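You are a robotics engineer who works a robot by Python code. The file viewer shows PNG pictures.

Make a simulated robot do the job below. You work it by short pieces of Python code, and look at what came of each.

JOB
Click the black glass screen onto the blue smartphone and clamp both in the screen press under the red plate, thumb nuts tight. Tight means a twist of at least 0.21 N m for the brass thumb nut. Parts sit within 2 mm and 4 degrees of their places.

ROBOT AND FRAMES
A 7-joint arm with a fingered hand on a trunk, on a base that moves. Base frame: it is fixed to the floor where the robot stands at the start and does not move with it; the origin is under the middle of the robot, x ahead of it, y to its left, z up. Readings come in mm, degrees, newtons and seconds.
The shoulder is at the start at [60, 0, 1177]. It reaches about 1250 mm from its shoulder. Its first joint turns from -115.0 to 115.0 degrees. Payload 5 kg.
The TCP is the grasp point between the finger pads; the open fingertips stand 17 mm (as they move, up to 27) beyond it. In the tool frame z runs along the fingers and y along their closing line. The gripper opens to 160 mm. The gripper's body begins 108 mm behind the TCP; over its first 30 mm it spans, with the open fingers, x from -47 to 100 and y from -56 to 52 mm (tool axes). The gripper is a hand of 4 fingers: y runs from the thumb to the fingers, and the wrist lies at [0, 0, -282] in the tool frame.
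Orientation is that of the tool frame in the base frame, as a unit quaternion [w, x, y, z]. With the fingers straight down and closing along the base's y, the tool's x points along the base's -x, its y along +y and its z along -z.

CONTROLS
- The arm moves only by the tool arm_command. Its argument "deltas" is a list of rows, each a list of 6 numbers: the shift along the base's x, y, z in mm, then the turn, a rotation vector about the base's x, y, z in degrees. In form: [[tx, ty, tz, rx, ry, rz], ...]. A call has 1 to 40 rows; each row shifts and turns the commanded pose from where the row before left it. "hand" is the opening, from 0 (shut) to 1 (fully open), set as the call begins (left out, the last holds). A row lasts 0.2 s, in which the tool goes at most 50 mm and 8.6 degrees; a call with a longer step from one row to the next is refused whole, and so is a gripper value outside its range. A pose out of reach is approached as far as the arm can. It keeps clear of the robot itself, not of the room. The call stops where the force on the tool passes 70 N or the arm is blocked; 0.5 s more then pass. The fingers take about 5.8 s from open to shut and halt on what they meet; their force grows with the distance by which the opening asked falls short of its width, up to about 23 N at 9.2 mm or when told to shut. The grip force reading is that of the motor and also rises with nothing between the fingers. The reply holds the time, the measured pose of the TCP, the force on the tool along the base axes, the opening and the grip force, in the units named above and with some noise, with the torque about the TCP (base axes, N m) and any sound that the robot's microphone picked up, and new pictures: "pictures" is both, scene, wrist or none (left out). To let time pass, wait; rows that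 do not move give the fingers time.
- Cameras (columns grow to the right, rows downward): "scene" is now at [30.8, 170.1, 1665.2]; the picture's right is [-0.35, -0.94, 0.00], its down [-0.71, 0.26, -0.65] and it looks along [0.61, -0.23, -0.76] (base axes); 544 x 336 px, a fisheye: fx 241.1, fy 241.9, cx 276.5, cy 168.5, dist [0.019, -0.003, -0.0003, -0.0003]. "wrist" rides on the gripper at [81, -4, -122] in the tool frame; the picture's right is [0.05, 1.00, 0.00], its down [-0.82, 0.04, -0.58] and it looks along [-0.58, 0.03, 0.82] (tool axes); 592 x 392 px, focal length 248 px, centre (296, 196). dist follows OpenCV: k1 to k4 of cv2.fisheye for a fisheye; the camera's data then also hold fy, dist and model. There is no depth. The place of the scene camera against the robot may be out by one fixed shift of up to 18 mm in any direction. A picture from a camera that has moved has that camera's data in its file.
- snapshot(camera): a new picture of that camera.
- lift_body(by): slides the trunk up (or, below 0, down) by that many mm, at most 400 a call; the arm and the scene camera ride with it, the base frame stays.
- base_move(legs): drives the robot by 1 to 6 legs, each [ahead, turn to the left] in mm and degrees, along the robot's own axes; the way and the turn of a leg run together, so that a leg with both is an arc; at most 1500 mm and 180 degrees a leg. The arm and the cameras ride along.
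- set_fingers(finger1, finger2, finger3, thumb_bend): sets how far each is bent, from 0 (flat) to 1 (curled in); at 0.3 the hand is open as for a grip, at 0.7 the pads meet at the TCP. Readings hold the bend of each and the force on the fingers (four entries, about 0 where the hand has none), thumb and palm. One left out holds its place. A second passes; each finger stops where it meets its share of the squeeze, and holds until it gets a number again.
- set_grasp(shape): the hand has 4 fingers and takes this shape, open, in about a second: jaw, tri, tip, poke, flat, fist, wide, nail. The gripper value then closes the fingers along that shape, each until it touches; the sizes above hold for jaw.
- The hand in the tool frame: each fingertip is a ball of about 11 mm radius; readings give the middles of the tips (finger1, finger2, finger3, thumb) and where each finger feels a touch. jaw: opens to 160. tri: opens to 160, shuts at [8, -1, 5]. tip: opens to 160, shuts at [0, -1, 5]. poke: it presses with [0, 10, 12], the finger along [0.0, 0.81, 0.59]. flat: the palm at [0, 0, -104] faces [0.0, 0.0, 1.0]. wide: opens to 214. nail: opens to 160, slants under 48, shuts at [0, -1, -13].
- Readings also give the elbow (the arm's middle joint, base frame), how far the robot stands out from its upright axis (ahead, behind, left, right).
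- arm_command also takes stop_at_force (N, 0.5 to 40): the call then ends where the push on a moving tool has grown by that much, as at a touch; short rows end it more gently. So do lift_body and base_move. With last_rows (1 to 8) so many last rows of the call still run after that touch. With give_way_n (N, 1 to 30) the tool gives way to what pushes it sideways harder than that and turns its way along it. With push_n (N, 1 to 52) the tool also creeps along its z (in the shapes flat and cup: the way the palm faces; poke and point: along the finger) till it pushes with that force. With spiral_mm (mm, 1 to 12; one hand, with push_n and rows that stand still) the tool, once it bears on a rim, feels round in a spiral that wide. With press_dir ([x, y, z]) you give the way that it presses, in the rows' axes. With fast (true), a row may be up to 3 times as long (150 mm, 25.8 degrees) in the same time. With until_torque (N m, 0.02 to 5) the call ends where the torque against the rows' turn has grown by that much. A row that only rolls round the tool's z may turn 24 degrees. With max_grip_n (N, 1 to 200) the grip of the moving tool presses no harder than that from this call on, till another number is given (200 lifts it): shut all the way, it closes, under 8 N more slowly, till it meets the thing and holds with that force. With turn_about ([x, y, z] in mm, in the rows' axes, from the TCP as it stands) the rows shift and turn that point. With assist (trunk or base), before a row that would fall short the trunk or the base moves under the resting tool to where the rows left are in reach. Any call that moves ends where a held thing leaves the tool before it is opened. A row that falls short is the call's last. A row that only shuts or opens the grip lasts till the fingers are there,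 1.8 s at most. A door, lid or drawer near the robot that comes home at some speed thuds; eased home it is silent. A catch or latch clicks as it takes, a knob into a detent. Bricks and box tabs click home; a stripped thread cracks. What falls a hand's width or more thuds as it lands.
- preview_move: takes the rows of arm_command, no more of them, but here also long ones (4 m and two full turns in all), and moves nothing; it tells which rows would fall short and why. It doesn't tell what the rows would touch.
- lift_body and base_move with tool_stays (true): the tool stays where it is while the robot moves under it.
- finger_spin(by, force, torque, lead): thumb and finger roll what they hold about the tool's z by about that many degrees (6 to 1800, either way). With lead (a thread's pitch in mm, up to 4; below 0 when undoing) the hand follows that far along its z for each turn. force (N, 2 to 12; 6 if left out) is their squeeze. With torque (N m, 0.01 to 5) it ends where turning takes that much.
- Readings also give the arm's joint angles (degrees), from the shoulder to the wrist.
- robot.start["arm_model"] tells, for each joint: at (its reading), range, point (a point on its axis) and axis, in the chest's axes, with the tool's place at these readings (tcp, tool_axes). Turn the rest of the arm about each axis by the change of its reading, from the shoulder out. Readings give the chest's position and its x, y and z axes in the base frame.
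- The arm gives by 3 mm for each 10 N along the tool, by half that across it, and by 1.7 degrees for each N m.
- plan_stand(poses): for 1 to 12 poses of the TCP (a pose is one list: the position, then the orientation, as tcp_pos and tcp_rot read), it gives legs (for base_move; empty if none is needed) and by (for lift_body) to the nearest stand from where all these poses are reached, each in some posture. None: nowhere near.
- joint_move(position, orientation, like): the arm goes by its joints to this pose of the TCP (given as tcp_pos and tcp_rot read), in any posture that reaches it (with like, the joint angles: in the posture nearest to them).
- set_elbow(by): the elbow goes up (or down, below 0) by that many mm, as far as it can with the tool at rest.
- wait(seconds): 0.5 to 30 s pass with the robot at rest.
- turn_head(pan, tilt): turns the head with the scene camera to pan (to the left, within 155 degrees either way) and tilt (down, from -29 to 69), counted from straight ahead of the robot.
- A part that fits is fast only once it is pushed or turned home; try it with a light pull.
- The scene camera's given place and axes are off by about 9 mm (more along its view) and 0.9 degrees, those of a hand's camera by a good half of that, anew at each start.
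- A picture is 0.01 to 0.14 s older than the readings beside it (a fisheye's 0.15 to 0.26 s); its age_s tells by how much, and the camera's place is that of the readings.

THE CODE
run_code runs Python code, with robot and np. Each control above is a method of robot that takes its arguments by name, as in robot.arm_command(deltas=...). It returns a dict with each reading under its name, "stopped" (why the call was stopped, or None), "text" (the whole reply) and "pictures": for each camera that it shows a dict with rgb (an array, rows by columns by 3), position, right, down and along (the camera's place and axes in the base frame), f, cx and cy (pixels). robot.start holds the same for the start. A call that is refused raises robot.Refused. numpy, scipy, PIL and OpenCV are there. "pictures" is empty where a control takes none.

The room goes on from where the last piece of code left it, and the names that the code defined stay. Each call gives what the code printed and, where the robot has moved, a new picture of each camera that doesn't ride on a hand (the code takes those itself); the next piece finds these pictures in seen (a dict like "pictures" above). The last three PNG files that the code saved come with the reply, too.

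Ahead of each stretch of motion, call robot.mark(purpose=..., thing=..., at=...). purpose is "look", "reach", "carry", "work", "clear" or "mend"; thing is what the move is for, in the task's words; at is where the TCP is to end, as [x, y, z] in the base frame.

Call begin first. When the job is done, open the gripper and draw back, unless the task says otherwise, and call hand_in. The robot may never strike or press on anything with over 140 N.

Request:
begin()

```text
The code runs in /workdir/runs/start0.
time: 0.0
tcp_pos: [563.8, -378.9, 1063.6]
tcp_rot: [0.0, 0.0, 1.0, 0.001]
ft_force: [0.5, 0.4, 0.2]
ft_torque: [0.02, -0.01, 0.0]
gripper_width: 160.1
grip_force: 0.0
shape: jaw
bend: [0.3, 0.3, 0.3, 0.3]
finger forces: [0.0, 0.0, 0.0, 0.1, 0.0, 0.1]
fingertips: [[30.3, 90.7, 7.7], [-0.3, 90.7, 6.6], [-29.9, 89.7, 6.9], [0.3, -91.9, 3.7]]
joint angles: [54.8, 27.1, 22.7, 105.3, -13.2, 50.2, -115.8]
elbow: [225.5, -204.4, 1603.7]
trunk travel left (down, up): [-532.0, 458.0]
robot x, y, heading: [2.7, 3.0, -0.1]
stands out: [631.0, 310.0, 350.0, 488.0]
chest position: [0.6, 0.8, 1181.4]
chest axes: [[1.0, 0.0, 0.0002], [0.0, 1.0, -0.0004], [-0.0002, 0.0004, 1.0]]
head pan, tilt: [-20.3, 49.7]
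at 0 s; pictures: scene
```

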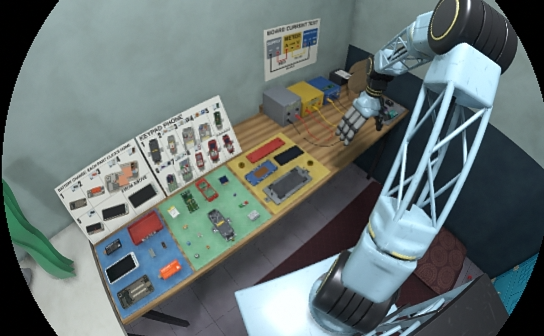

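```python
from PIL import Image
import cv2, json
print({k:v for k,v in robot.start.items() if k not in('pictures','text')})
p=robot.start['pictures']['scene']
print({k:v for k,v in p.items() if k!='rgb'})
def save(p,name,box=None,s=3):
    im=Image.fromarray(np.asarray(p['rgb']).astype(np.uint8))
    if box: im=im.crop(box)
    im=im.resize((int(im.width*s),int(im.height*s)),Image.LANCZOS); im.save(name)
save(p,'a.png',(210,110,350,230),8)
w=robot.snapshot(camera='wrist')
print(w['text'])
w=w['pictures']['wrist']
print({k:v for k,v in w.items() if k!='rgb'})
save(w,'b.png',None,2)
save(p,'c.png',None,3)
```

```text
{'stopped': None, 'time': 0.0, 'tcp_pos': [563.8, -378.9, 1063.6], 'tcp_rot': [0.0, 0.0, 1.0, 0.001], 'ft_force': [0.5, 0.4, 0.2], 'ft_torque': [0.02, -0.01, 0.0], 'gripper_width': 160.1, 'grip_force': 0.0, 'shape': 'jaw', 'bend': [0.3, 0.3, 0.3, 0.3], 'finger forces': [0.0, 0.0, 0.0, 0.1, 0.0, 0.1], 'fingertips': [[30.3, 90.7, 7.7], [-0.3, 90.7, 6.6], [-29.9, 89.7, 6.9], [0.3, -91.9, 3.7]], 'joint angles': [54.8, 27.1, 22.7, 105.3, -13.2, 50.2, -115.8], 'elbow': [225.5, -204.4, 1603.7], 'trunk travel left (down, up)': [-532.0, 458.0], 'robot x, y, heading': [2.7, 3.0, -0.1], 'stands out': [631.0, 310.0, 350.0, 488.0], 'chest position': [0.6, 0.8, 1181.4], 'chest axes': [[1.0, 0.0, 0.0002], [0.0, 1.0, -0.0004], [-0.0002, 0.0004, 1.0]], 'head pan, tilt': [-20.3, 49.7], 'arm_model': {'at': [54.76, 27.14, 22.69, 105.25, -13.24, 50.2, -115.79], 'range': [[-112.0, 112.0], [-18.0, 155.0], [-147.0, 147.0], [2.0, 147.0], [-164.0, 164.0], [-115.0, 115.0], [-172.0, 172.0]], 'point': [[60.2, -0.4, -103.9], [60.2, -0.5, -3.9], [99.7, -56.3, 129.4], [225.8, -205.9, 422.1], [347.8, -275.8, 359.9], [564.5, -380.4, 159.3], [564.5, -380.4, 89.3]], 'axis': [[-0.0002, 0.0004, -1.0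], [0.8167, 0.5771, 0.0001], [0.2634, -0.3729, 0.8897], [0.5554, 0.8127, 0.1762], [0.6917, -0.3339, -0.6404], [0.4349, 0.9005, 0.0003], [-0.0002, 0.0004, -1.0]], 'slides': [False, False, False, False, False, False, False], 'tcp': [564.4, -380.3, -122.5], 'tool_axes': [[-1.0, -0.0001, 0.0002], [-0.0001, 1.0, 0.0004], [-0.0002, 0.0004, -1.0]]}}
{'position': array([  30.8,  170.1, 1665.2]), 'right': array([-3.474e-01, -9.377e-01,  3.000e-04]), 'down': array([-0.7148,  0.2647, -0.6473]), 'along': array([ 0.6069, -0.2251, -0.7623]), 'f': 241.1, 'cx': 276.5, 'cy': 168.5, 'fy': 241.9, 'dist': array([ 0.019 , -0.003 , -0.0003, -0.0003]), 'model': 'fisheye', 'age_s': 0.243}
taken
{'position': array([ 483.5, -383.9, 1185.5]), 'right': array([-0.0498,  0.9988, -0.0012]), 'down': array([0.8155, 0.0414, 0.5773]), 'along': array([ 0.5766,  0.0277, -0.8165]), 'f': 247.5, 'cx': 296.0, 'cy': 196.0, 'age_s': 0.032}
at 0 s; pictures: a.png, b.png, c.png
```

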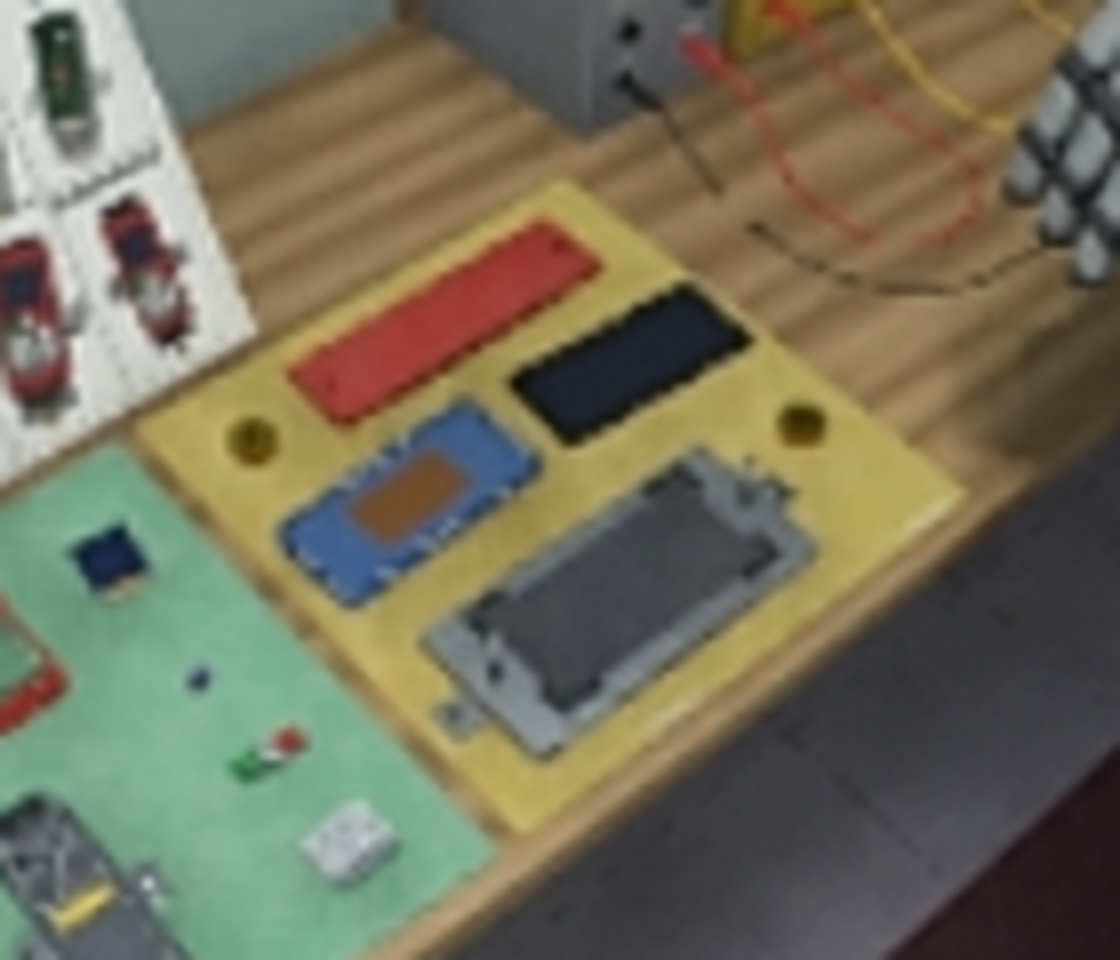

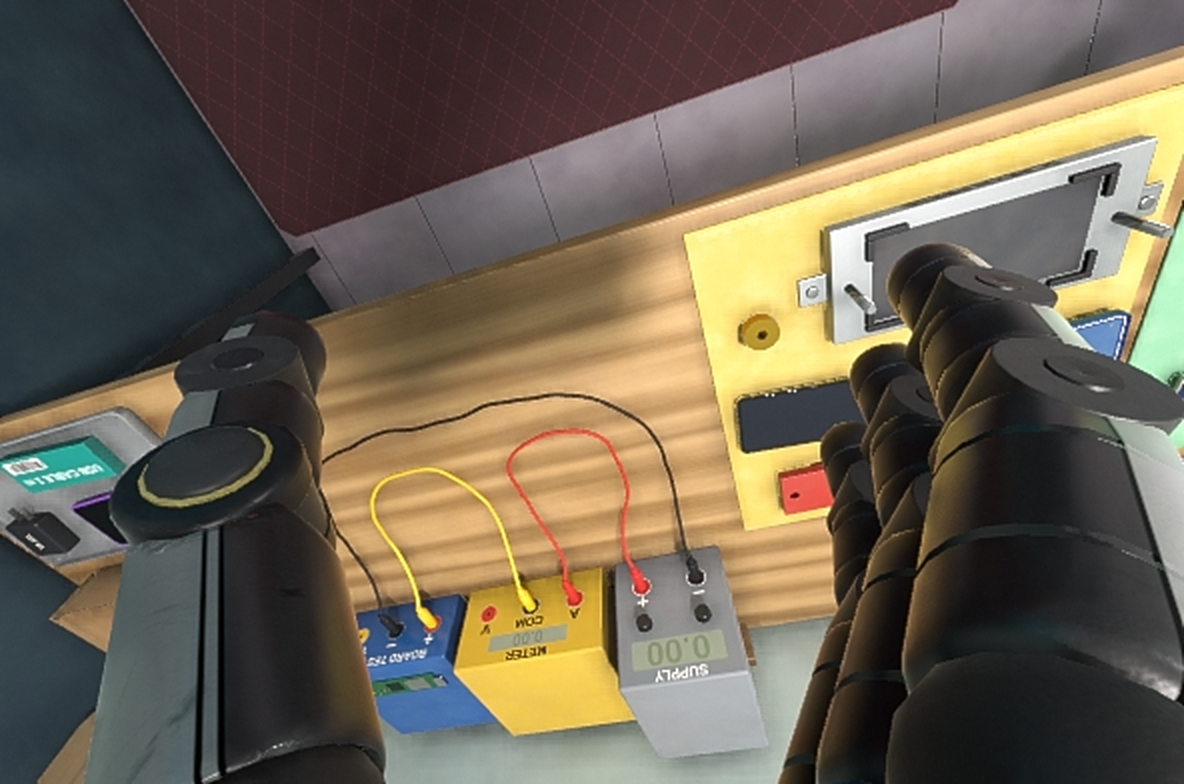

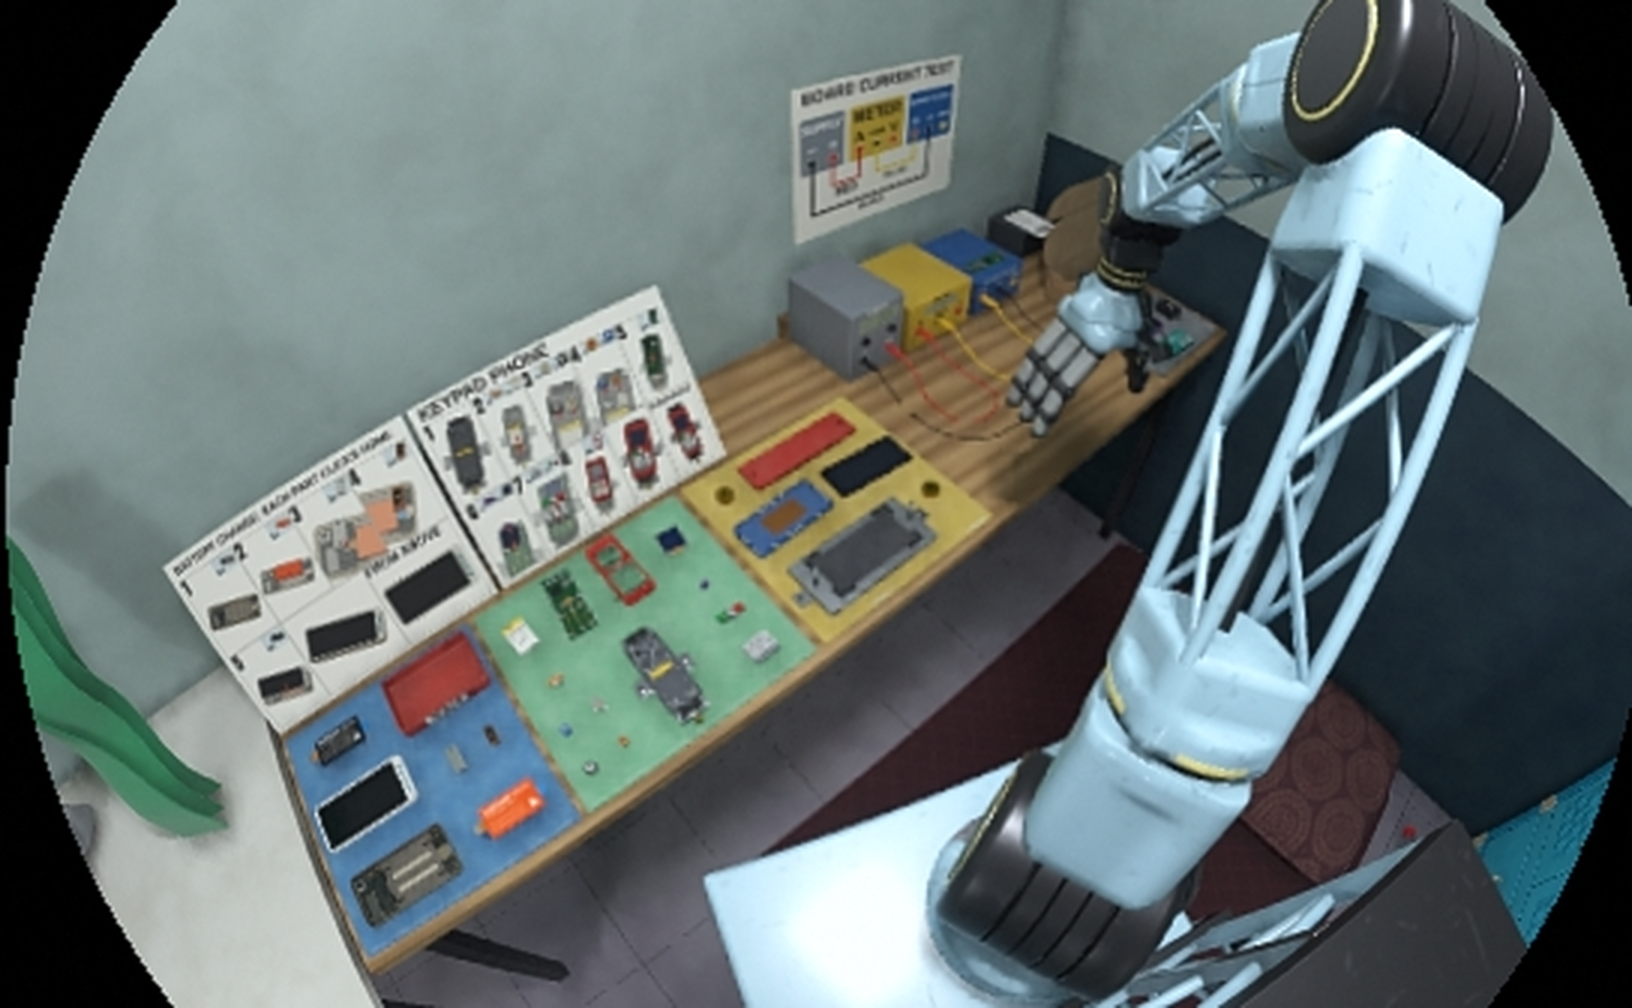

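```python
from scipy.spatial.transform import Rotation as Rot
def ray(p,u,v):
    if p.get('model')=='fisheye':
        K=np.array([[p['f'],0,p['cx']],[0,p['fy'],p['cy']],[0,0,1.]])
        xy=cv2.fisheye.undistortPoints(np.array([[[u,v]]],float),K,np.array(p['dist'],float))[0,0]
    else: xy=np.array([(u-p['cx'])/p['f'],(v-p['cy'])/p['f']])
    d=xy[0]*np.array(p['right'])+xy[1]*np.array(p['down'])+np.array(p['along'])
    return np.array(p['position'],float),d/np.linalg.norm(d)
def onz(p,u,v,z):
    o,d=ray(p,u,v); return o+d*(z-o[2])/d[2]
def tri(obs):
    A=np.zeros((3,3));b=np.zeros(3);rs=[]
    for p,u,v in obs:
        o,d=ray(p,u,v);M=np.eye(3)-np.outer(d,d);A+=M;b+=M@o;rs.append((o,M))
    x=np.linalg.solve(A,b)
    return x,[round(float(np.linalg.norm(M@(x-o))),1) for o,M in rs]
def proj(p,X):
    X=np.atleast_2d(np.array(X,float))-np.array(p['position'])
    c=np.stack([X@np.array(p['right']),X@np.array(p['down']),X@np.array(p['along'])],1)
    if p.get('model')=='fisheye':
        K=np.array([[p['f'],0,p['cx']],[0,p['fy'],p['cy']],[0,0,1.]])
        return cv2.fisheye.distortPoints((c[:,:2]/c[:,2:])[None],K,np.array(p['dist'],float))[0]
    return c[:,:2]/c[:,2:]*p['f']+[p['cx'],p['cy']]
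np.set_printoptions(precision=2,suppress=True)
S0=robot.start['pictures']['scene'];W0=w
sc=lambda x,y:(210+x/8-.5,110+y/8-.5)
wc=lambda x,y:(x/2-.5,y/2-.5)
for n,a,b in [('nut',(802,424),(760,331)),('matnear',(965,492),(684,235)),('matfar',(562,177),(744,530)),('tabL',(458,715),(1148,199)),('hole',(553,250),(795,495)),('scr',(752,340),(735,396))]:
    print(n,tri([(S0,*sc(*a)),(W0,*wc(*b))]))
```

```text
nut (array([ 673.36, -236.64,  826.36]), [4.6, 4.6])
matnear (array([ 600.23, -309.17,  817.94]), [4.1, 4.1])
matfar (array([ 940.04, -186.47,  811.33]), [5.4, 5.4])
tabL (array([557.72,  15.5 , 819.92]), [4.1, 4.1])
hole (array([ 865.28, -151.8 ,  823.14]), [4.0, 4.0])
scr (array([ 747.58, -239.65,  819.7 ]), [7.4, 7.4])
at 0 s; pictures: none, as the robot has not moved
```

```python
parts={'red':([(288,375),(545,217),(604,265),(343,428)],825),
'screen':([(507,380),(688,281),(754,340),(570,447)],822),
'phone':([(272,532),(467,393),(547,465),(350,612)],826),
'press':([(420,637),(700,445),(820,543),(542,757)],830),
'nest':([(458,615),(680,460),(785,555),(562,712)],835),
'nuts':([(252,441),(802,424)],826)}
for n,(pts,z) in parts.items():
    P=np.array([onz(S0,*sc(*q),z) for q in pts]);print(n,P.round(0).tolist(),P.mean(0))
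    if len(P)==4:
        for i in range(4):
            d=P[(i+1)%4]-P[i];print('   ',round(np.linalg.norm(d),1),round(np.degrees(np.arctan2(d[1],d[0])),1))
def ortho(p,z,x0,x1,y0,y1,s=3,name=None,yaw=0,grid=0):
    # image: up = +x, left = +y
    xs=np.arange(x1,x0,-1/s);ys=np.arange(y1,y0,-1/s)
    X,Y=np.meshgrid(xs,ys,indexing='ij')
    uv=proj(p,np.stack([X.ravel(),Y.ravel(),np.full(X.size,z)],1)).astype(np.float32)
    im=cv2.remap(np.asarray(p['rgb']).astype(np.uint8),uv[:,0].reshape(X.shape),uv[:,1].reshape(X.shape),cv2.INTER_CUBIC)
    if name: Image.fromarray(im).save(name)
    return im
def avg(cam,n=8):
    ps=[robot.snapshot(camera=cam)['pictures'][cam] for i in range(n)]
    q=dict(ps[-1]);q['rgb']=np.mean([np.asarray(p['rgb'],float) for p in ps],0).round().astype(np.uint8)
    for k in('position','right','down','along'): q[k]=np.mean([p[k] for p in ps],0)
    return q
S0=avg('scene',10);W0=avg('wrist',6)
ortho(S0,822,480,980,-340,160,2,'a.png')
save(W0,'b.png',(340,40,592,280),5)
```

```text
red [[823.0, 35.0, 825.0], [900.0, -158.0, 825.0], [845.0, -178.0, 825.0], [770.0, 16.0, 825.0]] [834.61 -71.19 825.  ]
    208.5 -68.3
    58.3 -160.8
    207.6 111.1
    55.8 20.0
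screen [[776.0, -88.0, 822.0], [816.0, -223.0, 822.0], [755.0, -241.0, 822.0], [713.0, -104.0, 822.0]] [ 764.95 -163.9   822.  ]
    141.6 -73.3
    63.9 -164.0
    143.1 107.0
    64.7 14.6
phone [[709.0, 76.0, 826.0], [770.0, -61.0, 826.0], [702.0, -85.0, 826.0], [641.0, 51.0, 826.0]] [705.55  -4.8  826.  ]
    149.9 -65.8
    73.1 -160.2
    149.1 114.0
    72.5 20.4
press [[610.0, 21.0, 830.0], [682.0, -172.0, 830.0], [593.0, -206.0, 830.0], [517.0, -14.0, 830.0]] [600.39 -92.78 830.  ]
    206.4 -69.5
    95.6 -159.1
    207.1 111.4
    98.8 20.6
nest [[613.0, -2.0, 835.0], [672.0, -155.0, 835.0], [589.0, -182.0, 835.0], [536.0, -32.0, 835.0]] [602.33 -92.6  835.  ]
    164.3 -69.0
    87.5 -161.8
    159.6 109.2
    82.4 21.4
nuts [[779.0, 69.0, 826.0], [679.0, -237.0, 826.0]] [728.89 -83.8  826.  ]
at 0 s; pictures: a.png, b.png
```

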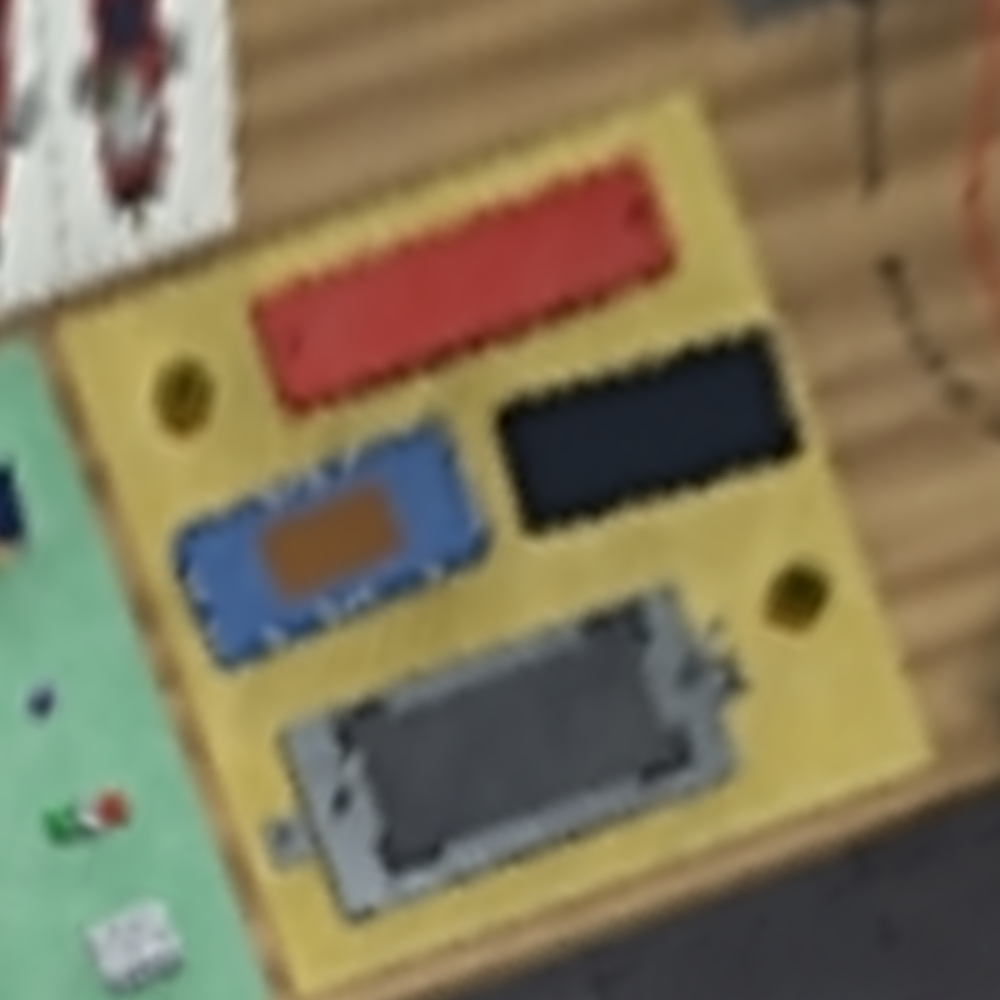

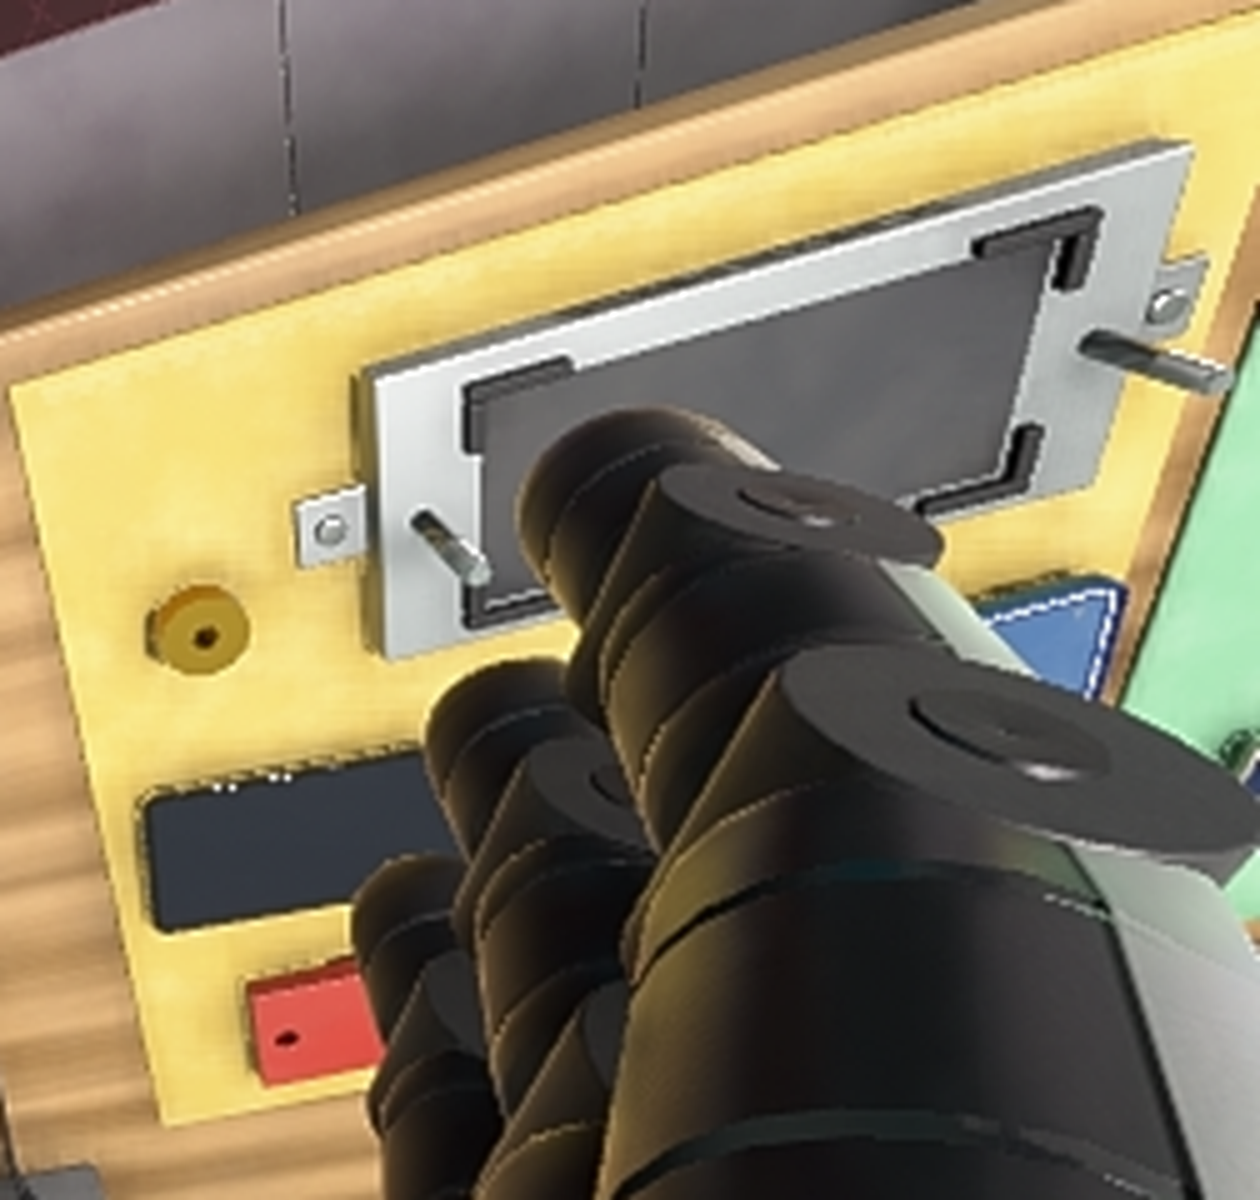

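```python
def q2R(q): return Rot.from_quat([q[1],q[2],q[3],q[0]])
def R2q(R): q=R.as_quat(); return [float(q[3]),float(q[0]),float(q[1]),float(q[2])]
def Rdown(a):
    # fingers down; closing line (thumb->fingers) at heading a degrees
    a=np.radians(a);y=np.array([np.cos(a),np.sin(a),0]);z=np.array([0,0,-1.]);return Rot.from_matrix(np.stack([np.cross(y,z),y,z],1))
last=robot.start
def show(r,keys=('time','stopped','tcp_pos','ft_force','ft_torque','gripper_width','grip_force','finger forces','fingertips')):
    M=q2R(r['tcp_rot']).as_matrix()
    print({k:r.get(k) for k in keys},'head',round(np.degrees(np.arctan2(M[1,1],M[0,1])),2),'zaxis',M[:,2].round(4).tolist())
def rows(p0,R0,p1,R1,step=35,dstep=7,n=None,ease=True):
    d=np.array(p1,float)-np.array(p0,float);rv=np.degrees((R1*R0.inv()).as_rotvec())
    if n is None: n=int(max(1,np.ceil(max(np.linalg.norm(d)/step,np.linalg.norm(rv)/dstep))))
    wts=np.ones(n)
    if ease and n>=2: wts=np.r_[0.5,np.ones(n-1),0.5]
    wts/=wts.sum()
    return [[float(x) for x in np.r_[d*k,rv*k]] for k in wts]
def go(p,R=None,step=35,dstep=7,n=None,ease=True,extra=0,**kw):
    global last
    R0=q2R(last['tcp_rot']);R=R0 if R is None else R
    last=robot.arm_command(deltas=rows(last['tcp_pos'],R0,p,R,step,dstep,n,ease)+[[0]*6]*extra,**kw);return last
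s=robot.snapshot(camera='wrist');print(s.keys())
Rs=q2R(robot.start['tcp_rot']).as_matrix()
CAMp=Rs.T@(W0['position']-robot.start['tcp_pos']);CAMR=Rs.T@np.stack([W0['right'],W0['down'],W0['along']],1)
print(CAMp,CAMR.round(4).tolist())
print(np.array([robot.snapshot(camera='wrist')['pictures']['wrist']['position'] for i in range(4)]))
poses=[[765,-164,830]+R2q(Rdown(16.5)),[705,-5,830]+R2q(Rdown(24)),[600,-93,840]+R2q(Rdown(20.5)),[835,-71,830]+R2q(Rdown(21)),[779,69,830]+R2q(Rdown(21)),[676,-237,830]+R2q(Rdown(21))]
print(robot.plan_stand(poses=poses)['text'])
def camat(p,R):
    M=R.as_matrix();C=M@CAMR
    return dict(position=np.array(p)+M@CAMp,right=C[:,0],down=C[:,1],along=C[:,2],f=247.5,cx=296.,cy=196.)
for p,a in [((660,-150,1010),60),((680,-110,1000),55),((700,-100,980),45)]:
    c=camat(p,Rdown(a));print(p,a)
    for n,(pts,z) in parts.items():
        print('  ',n,proj(c,[onz(S0,*sc(*q),z) for q in pts]).round(0).tolist())
print(robot.preview_move(deltas=rows(last['tcp_pos'],q2R(last['tcp_rot']),(680,-110,1000),Rdown(55),n=1)+rows((680,-110,1000),Rdown(55),(765,-164,830),Rdown(16.5),n=1)+[[70,93,0,0,0,4],[-56,140,0,0,0,0],[-200,-100,0,0,0,0]])['text'])
```

```text
dict_keys(['stopped', 'text', 'taken', 'pictures'])
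[  80.3    -4.76 -121.91] [[0.0498, -0.8155, -0.5766], [0.9988, 0.0426, 0.0261], [0.0032, -0.5772, 0.8166]]
[[ 483.5 -383.9 1185.5]
 [ 483.5 -383.9 1185.5]
 [ 483.5 -383.9 1185.5]
 [ 483.5 -383.9 1185.5]]
legs: []
by: 0.0
(660, -150, 1010) 60
   red [[476.0, 150.0], [357.0, 235.0], [334.0, 217.0], [456.0, 122.0]]
   screen [[376.0, 158.0], [301.0, 213.0], [272.0, 189.0], [349.0, 124.0]]
   phone [[509.0, 45.0], [395.0, 148.0], [360.0, 110.0], [478.0, -15.0]]
   press [[442.0, -37.0], [290.0, 129.0], [224.0, 72.0], [374.0, -159.0]]
   nest [[419.0, -18.0], [298.0, 116.0], [239.0, 58.0], [360.0, -110.0]]
   nuts [[504.0, 108.0], [246.0, 147.0]]
(680, -110, 1000) 55
   red [[454.0, 141.0], [343.0, 237.0], [316.0, 220.0], [428.0, 114.0]]
   screen [[349.0, 158.0], [282.0, 219.0], [249.0, 197.0], [316.0, 125.0]]
   phone [[473.0, 29.0], [368.0, 146.0], [325.0, 110.0], [428.0, -32.0]]
   press [[385.0, -50.0], [255.0, 136.0], [181.0, 85.0], [291.0, -167.0]]
   nest [[363.0, -27.0], [261.0, 123.0], [192.0, 70.0], [285.0, -114.0]]
   nuts [[478.0, 95.0], [216.0, 158.0]]
(700, -100, 980) 45
   red [[464.0, 111.0], [356.0, 235.0], [324.0, 221.0], [426.0, 86.0]]
   screen [[346.0, 150.0], [288.0, 224.0], [250.0, 206.0], [303.0, 121.0]]
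   phone [[461.0, -24.0], [363.0, 133.0], [309.0, 103.0], [393.0, -83.0]]
   press [[338.0, -91.0], [241.0, 142.0], [156.0, 104.0], [206.0, -197.0]]
   nest [[317.0, -60.0], [243.0, 128.0], [163.0, 86.0], [211.0, -136.0]]
   nuts [[482.0, 53.0], [207.0, 171.0]]
every row is in reach
fingertips at the last pose, as now bent (base frame): [[653.0, 28.0, 821.0], [664.0, 0.0, 821.0], [674.0, -29.0, 821.0], [493.0, -64.0, 824.0]]
at 0 s; pictures: scene
```

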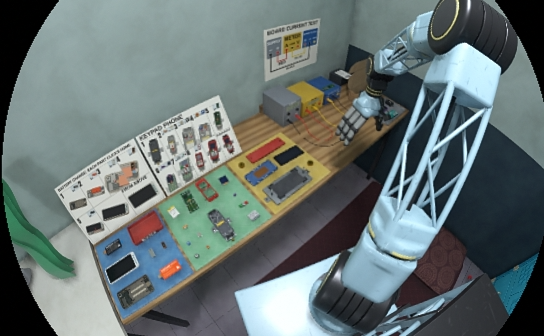

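```python
views={}
def view(name,n=6):
    q=avg('wrist',n);q['r']={k:v for k,v in last.items() if k!='pictures'};views[name]=q;return q
W0['r']={k:v for k,v in robot.start.items() if k!='pictures'};views['W0']=W0
robot.mark(purpose='reach',thing='black glass screen',at=[762,-164,835])
r=go((660,-45,985),Rdown(45),step=42,extra=1);print(r['text'])
W1=view('W1');save(W1,'a.png',None,2.5)
```

```text
time: 3.4
tcp_pos: [661.1, -46.9, 983.7]
tcp_rot: [-0.001, 0.384, 0.923, -0.002]
ft_force: [-0.1, 0.0, 0.0]
ft_torque: [0.03, 0.0, -0.01]
gripper_width: 160.1
grip_force: 0.1
shape: jaw
bend: [0.3, 0.3, 0.3, 0.3]
finger forces: [0.0, 0.0, 0.0, 0.0, 0.0, 0.0]
fingertips: [[30.6, 89.5, 6.2], [0.4, 90.2, 5.9], [-30.2, 89.7, 6.3], [0.3, -91.9, 3.7]]
joint angles: [14.8, 29.8, 13.0, 111.8, -10.4, 39.7, -40.3]
elbow: [336.8, -63.0, 1588.5]
joints allow a turn about the tool's z of: [270.0, -180.0]
trunk travel left (down, up): [-532.0, 458.0]
robot x, y, heading: [2.7, 3.0, -0.1]
stands out: [763.0, 310.0, 350.0, 350.0]
chest position: [0.5, 1.1, 1181.4]
chest axes: [[1.0, 0.0001, 0.0003], [-0.0001, 1.0, -0.0006], [-0.0003, 0.0006, 1.0]]
head pan, tilt: [-20.3, 49.7]
at 3 s; pictures: scene, a.png
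```

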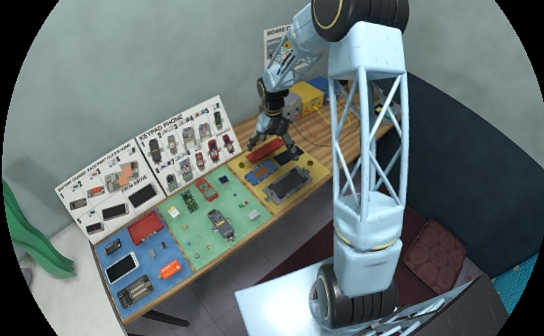

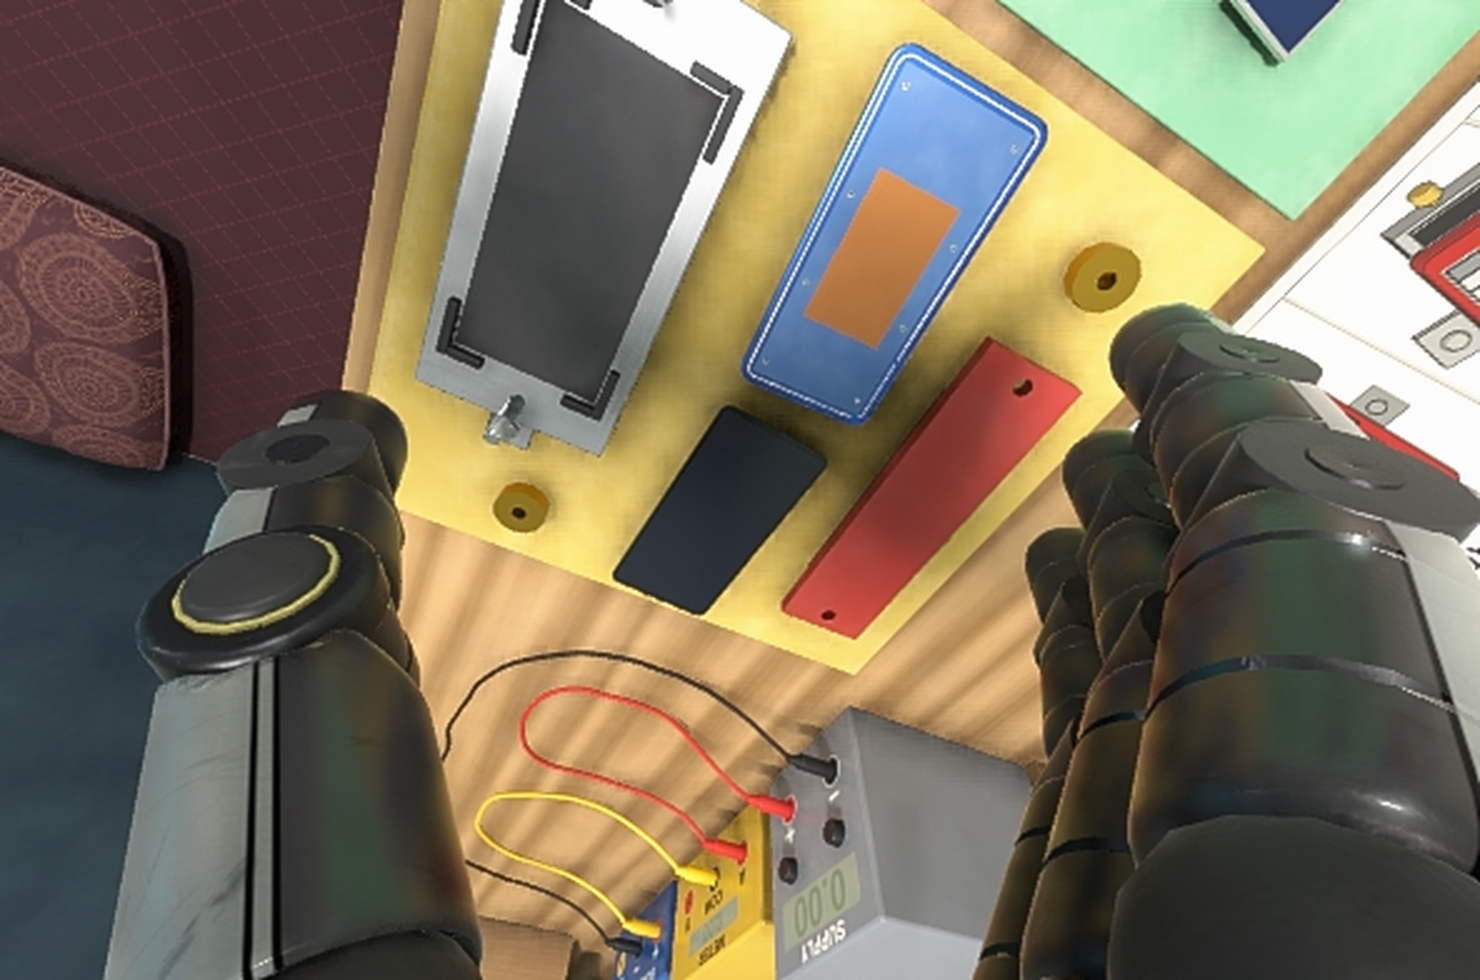

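```python
save(W1,'a.png',(280,5,440,185),7)
save(W1,'b.png',(230,125,440,280),7)
save(W1,'c.png',(150,0,330,225),6)
```

```text
at 3 s; pictures: a.png, b.png, c.png
```

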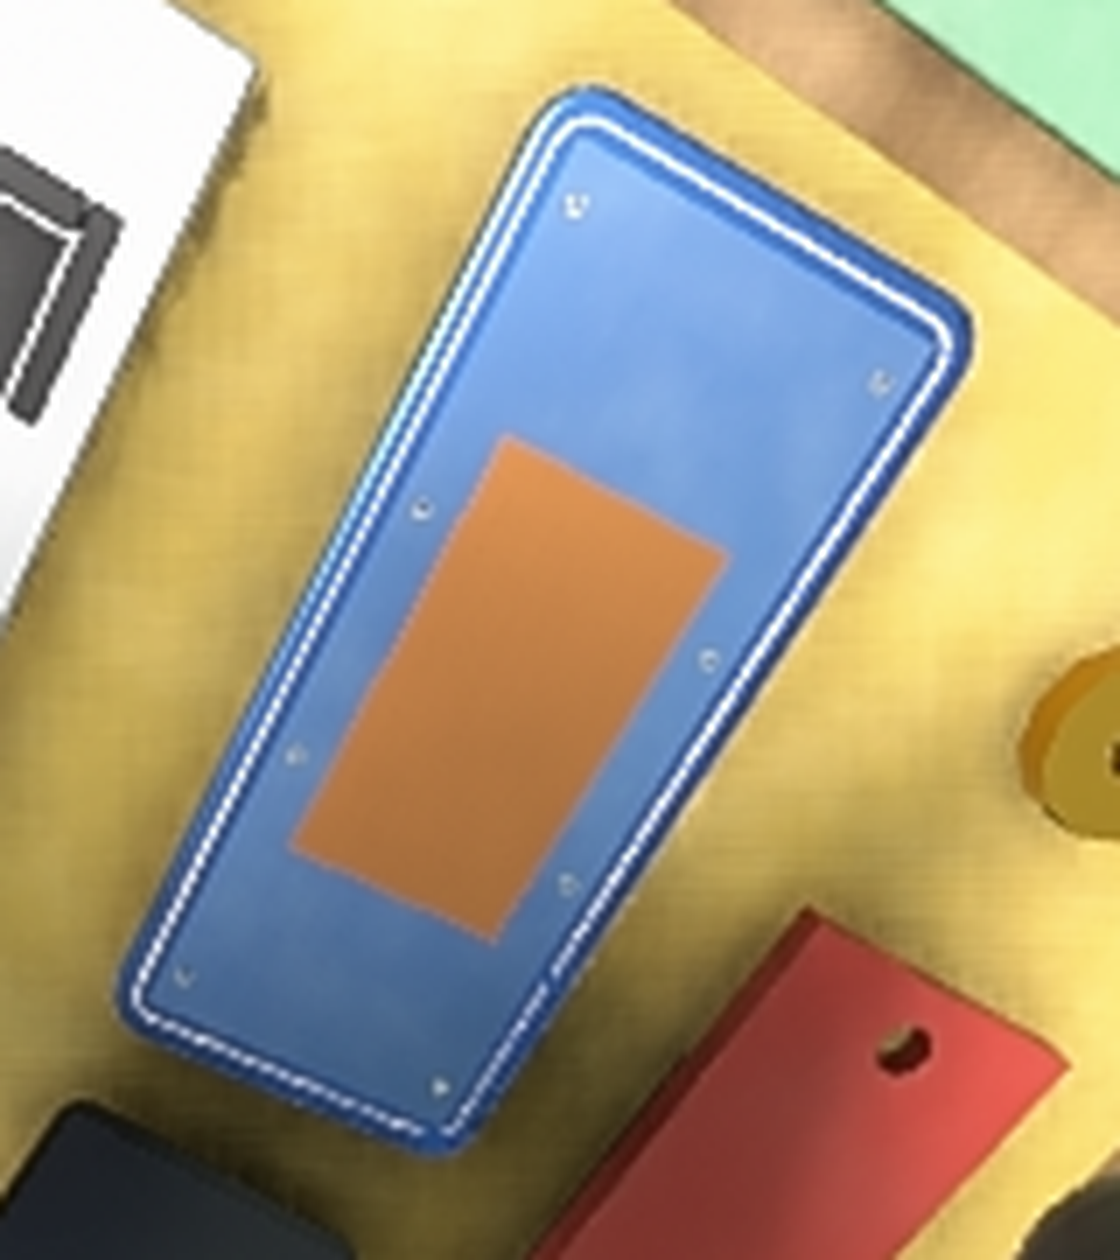

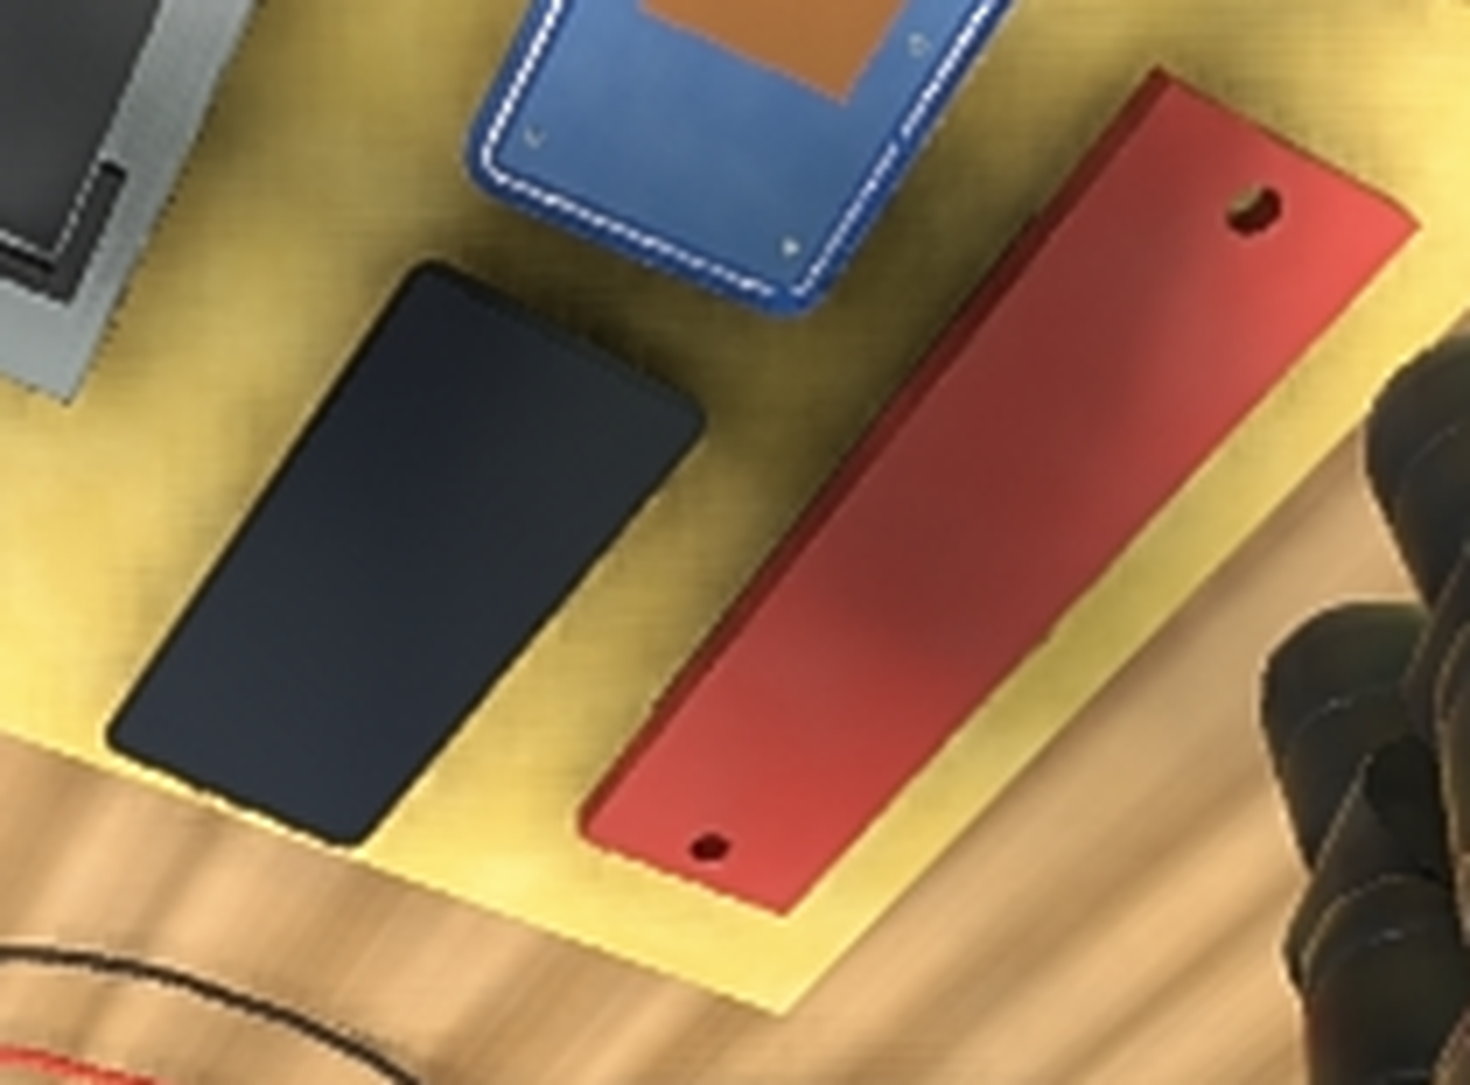

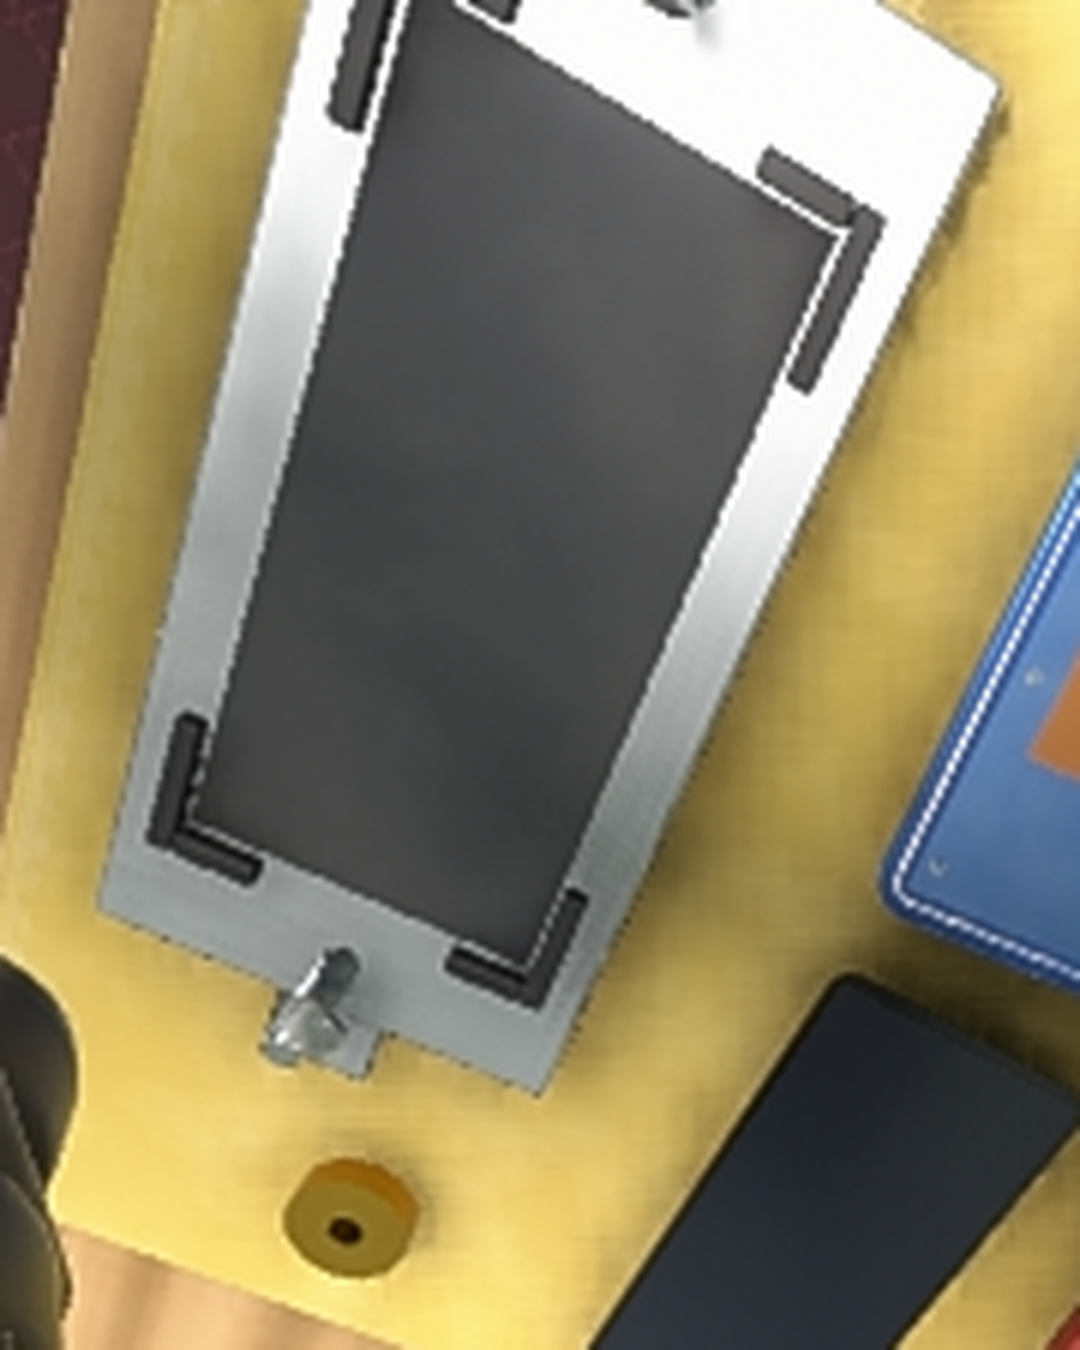

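```python
cr=lambda x0,y0,s:(lambda x,y:(x0+x/s-.5,y0+y/s-.5))
a0=cr(340,40,5);a1=cr(280,5,7);b1=cr(230,125,7);c1=cr(150,0,6)
OBS={'nutA':{'W0':a0(205,637),'W1':c1(345,1230)},
'holeR':{'W0':a0(287,1038),'W1':b1(708,847)},
'pNR':{'W0':a0(376,378),'W1':c1(100,908)},
'pFR':{'W0':a0(387,659),'W1':c1(540,1095)},
'pFL':{'W0':a0(1098,483),'W1':c1(1000,85)},
'matFR':{'W0':a0(165,1127),'W1':b1(783,1016)},
'studRt':{'W0':a0(478,570),'W1':c1(283,1047)},
'studRb':{'W0':a0(423,520),'W1':c1(341,964)},
'redFR':{'W0':a0(263,1087),'W1':b1(783,917)},
}
for n,o in OBS.items(): print(n,tri([(views[k],*uv) for k,uv in o.items()]))
def quad(p,pts,z):
    P=np.array([onz(p,*q,z) for q in pts]);print(P.round(1).tolist(),P.mean(0))
    for i in range(len(P)):
        d=P[(i+1)%len(P)]-P[i];print('   ',round(np.linalg.norm(d),1),round(np.degrees(np.arctan2(d[1],d[0])),1))
quad(W1,[a1(576,205),a1(880,382),a1(441,1086),a1(183,976)],826)
quad(W1,[a1(505,432),a1(730,555),a1(496,946),a1(288,847)],826)
ortho(W1,822,620,920,-280,100,4,'a.png')
```

```text
nutA (array([ 675.06, -233.77,  820.4 ]), [0.2, 0.2])
holeR (array([ 861.9 , -152.29,  820.97]), [0.1, 0.1])
pNR (array([ 589.11, -203.79,  817.82]), [1.0, 1.0])
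pFR (array([ 681.42, -169.74,  819.27]), [0.7, 0.7])
pFL (array([608.39,  25.32, 822.24]), [1.1, 1.1])
matFR (array([ 937.25, -183.7 ,  808.14]), [0.3, 0.3])
studRt (array([ 630.67, -175.09,  856.67]), [0.5, 0.5])
studRb (array([ 631.16, -175.53,  820.05]), [0.7, 0.7])
redFR (array([ 893.37, -153.71,  820.59]), [0.1, 0.1])
[[650.2, 46.9, 826.0], [696.8, 67.1, 826.0], [745.2, -44.6, 826.0], [698.4, -65.1, 826.0]] [697.67   1.1  826.  ]
    50.9 23.4
    121.7 -66.6
    51.1 -156.3
    122.0 113.3
[[666.4, 24.1, 826.0], [702.6, 39.5, 826.0], [730.0, -22.0, 826.0], [692.9, -37.5, 826.0]] [697.97   1.03 826.  ]
    39.3 23.1
    67.4 -66.0
    40.2 -157.4
    67.0 113.3
at 3 s; pictures: a.png
```

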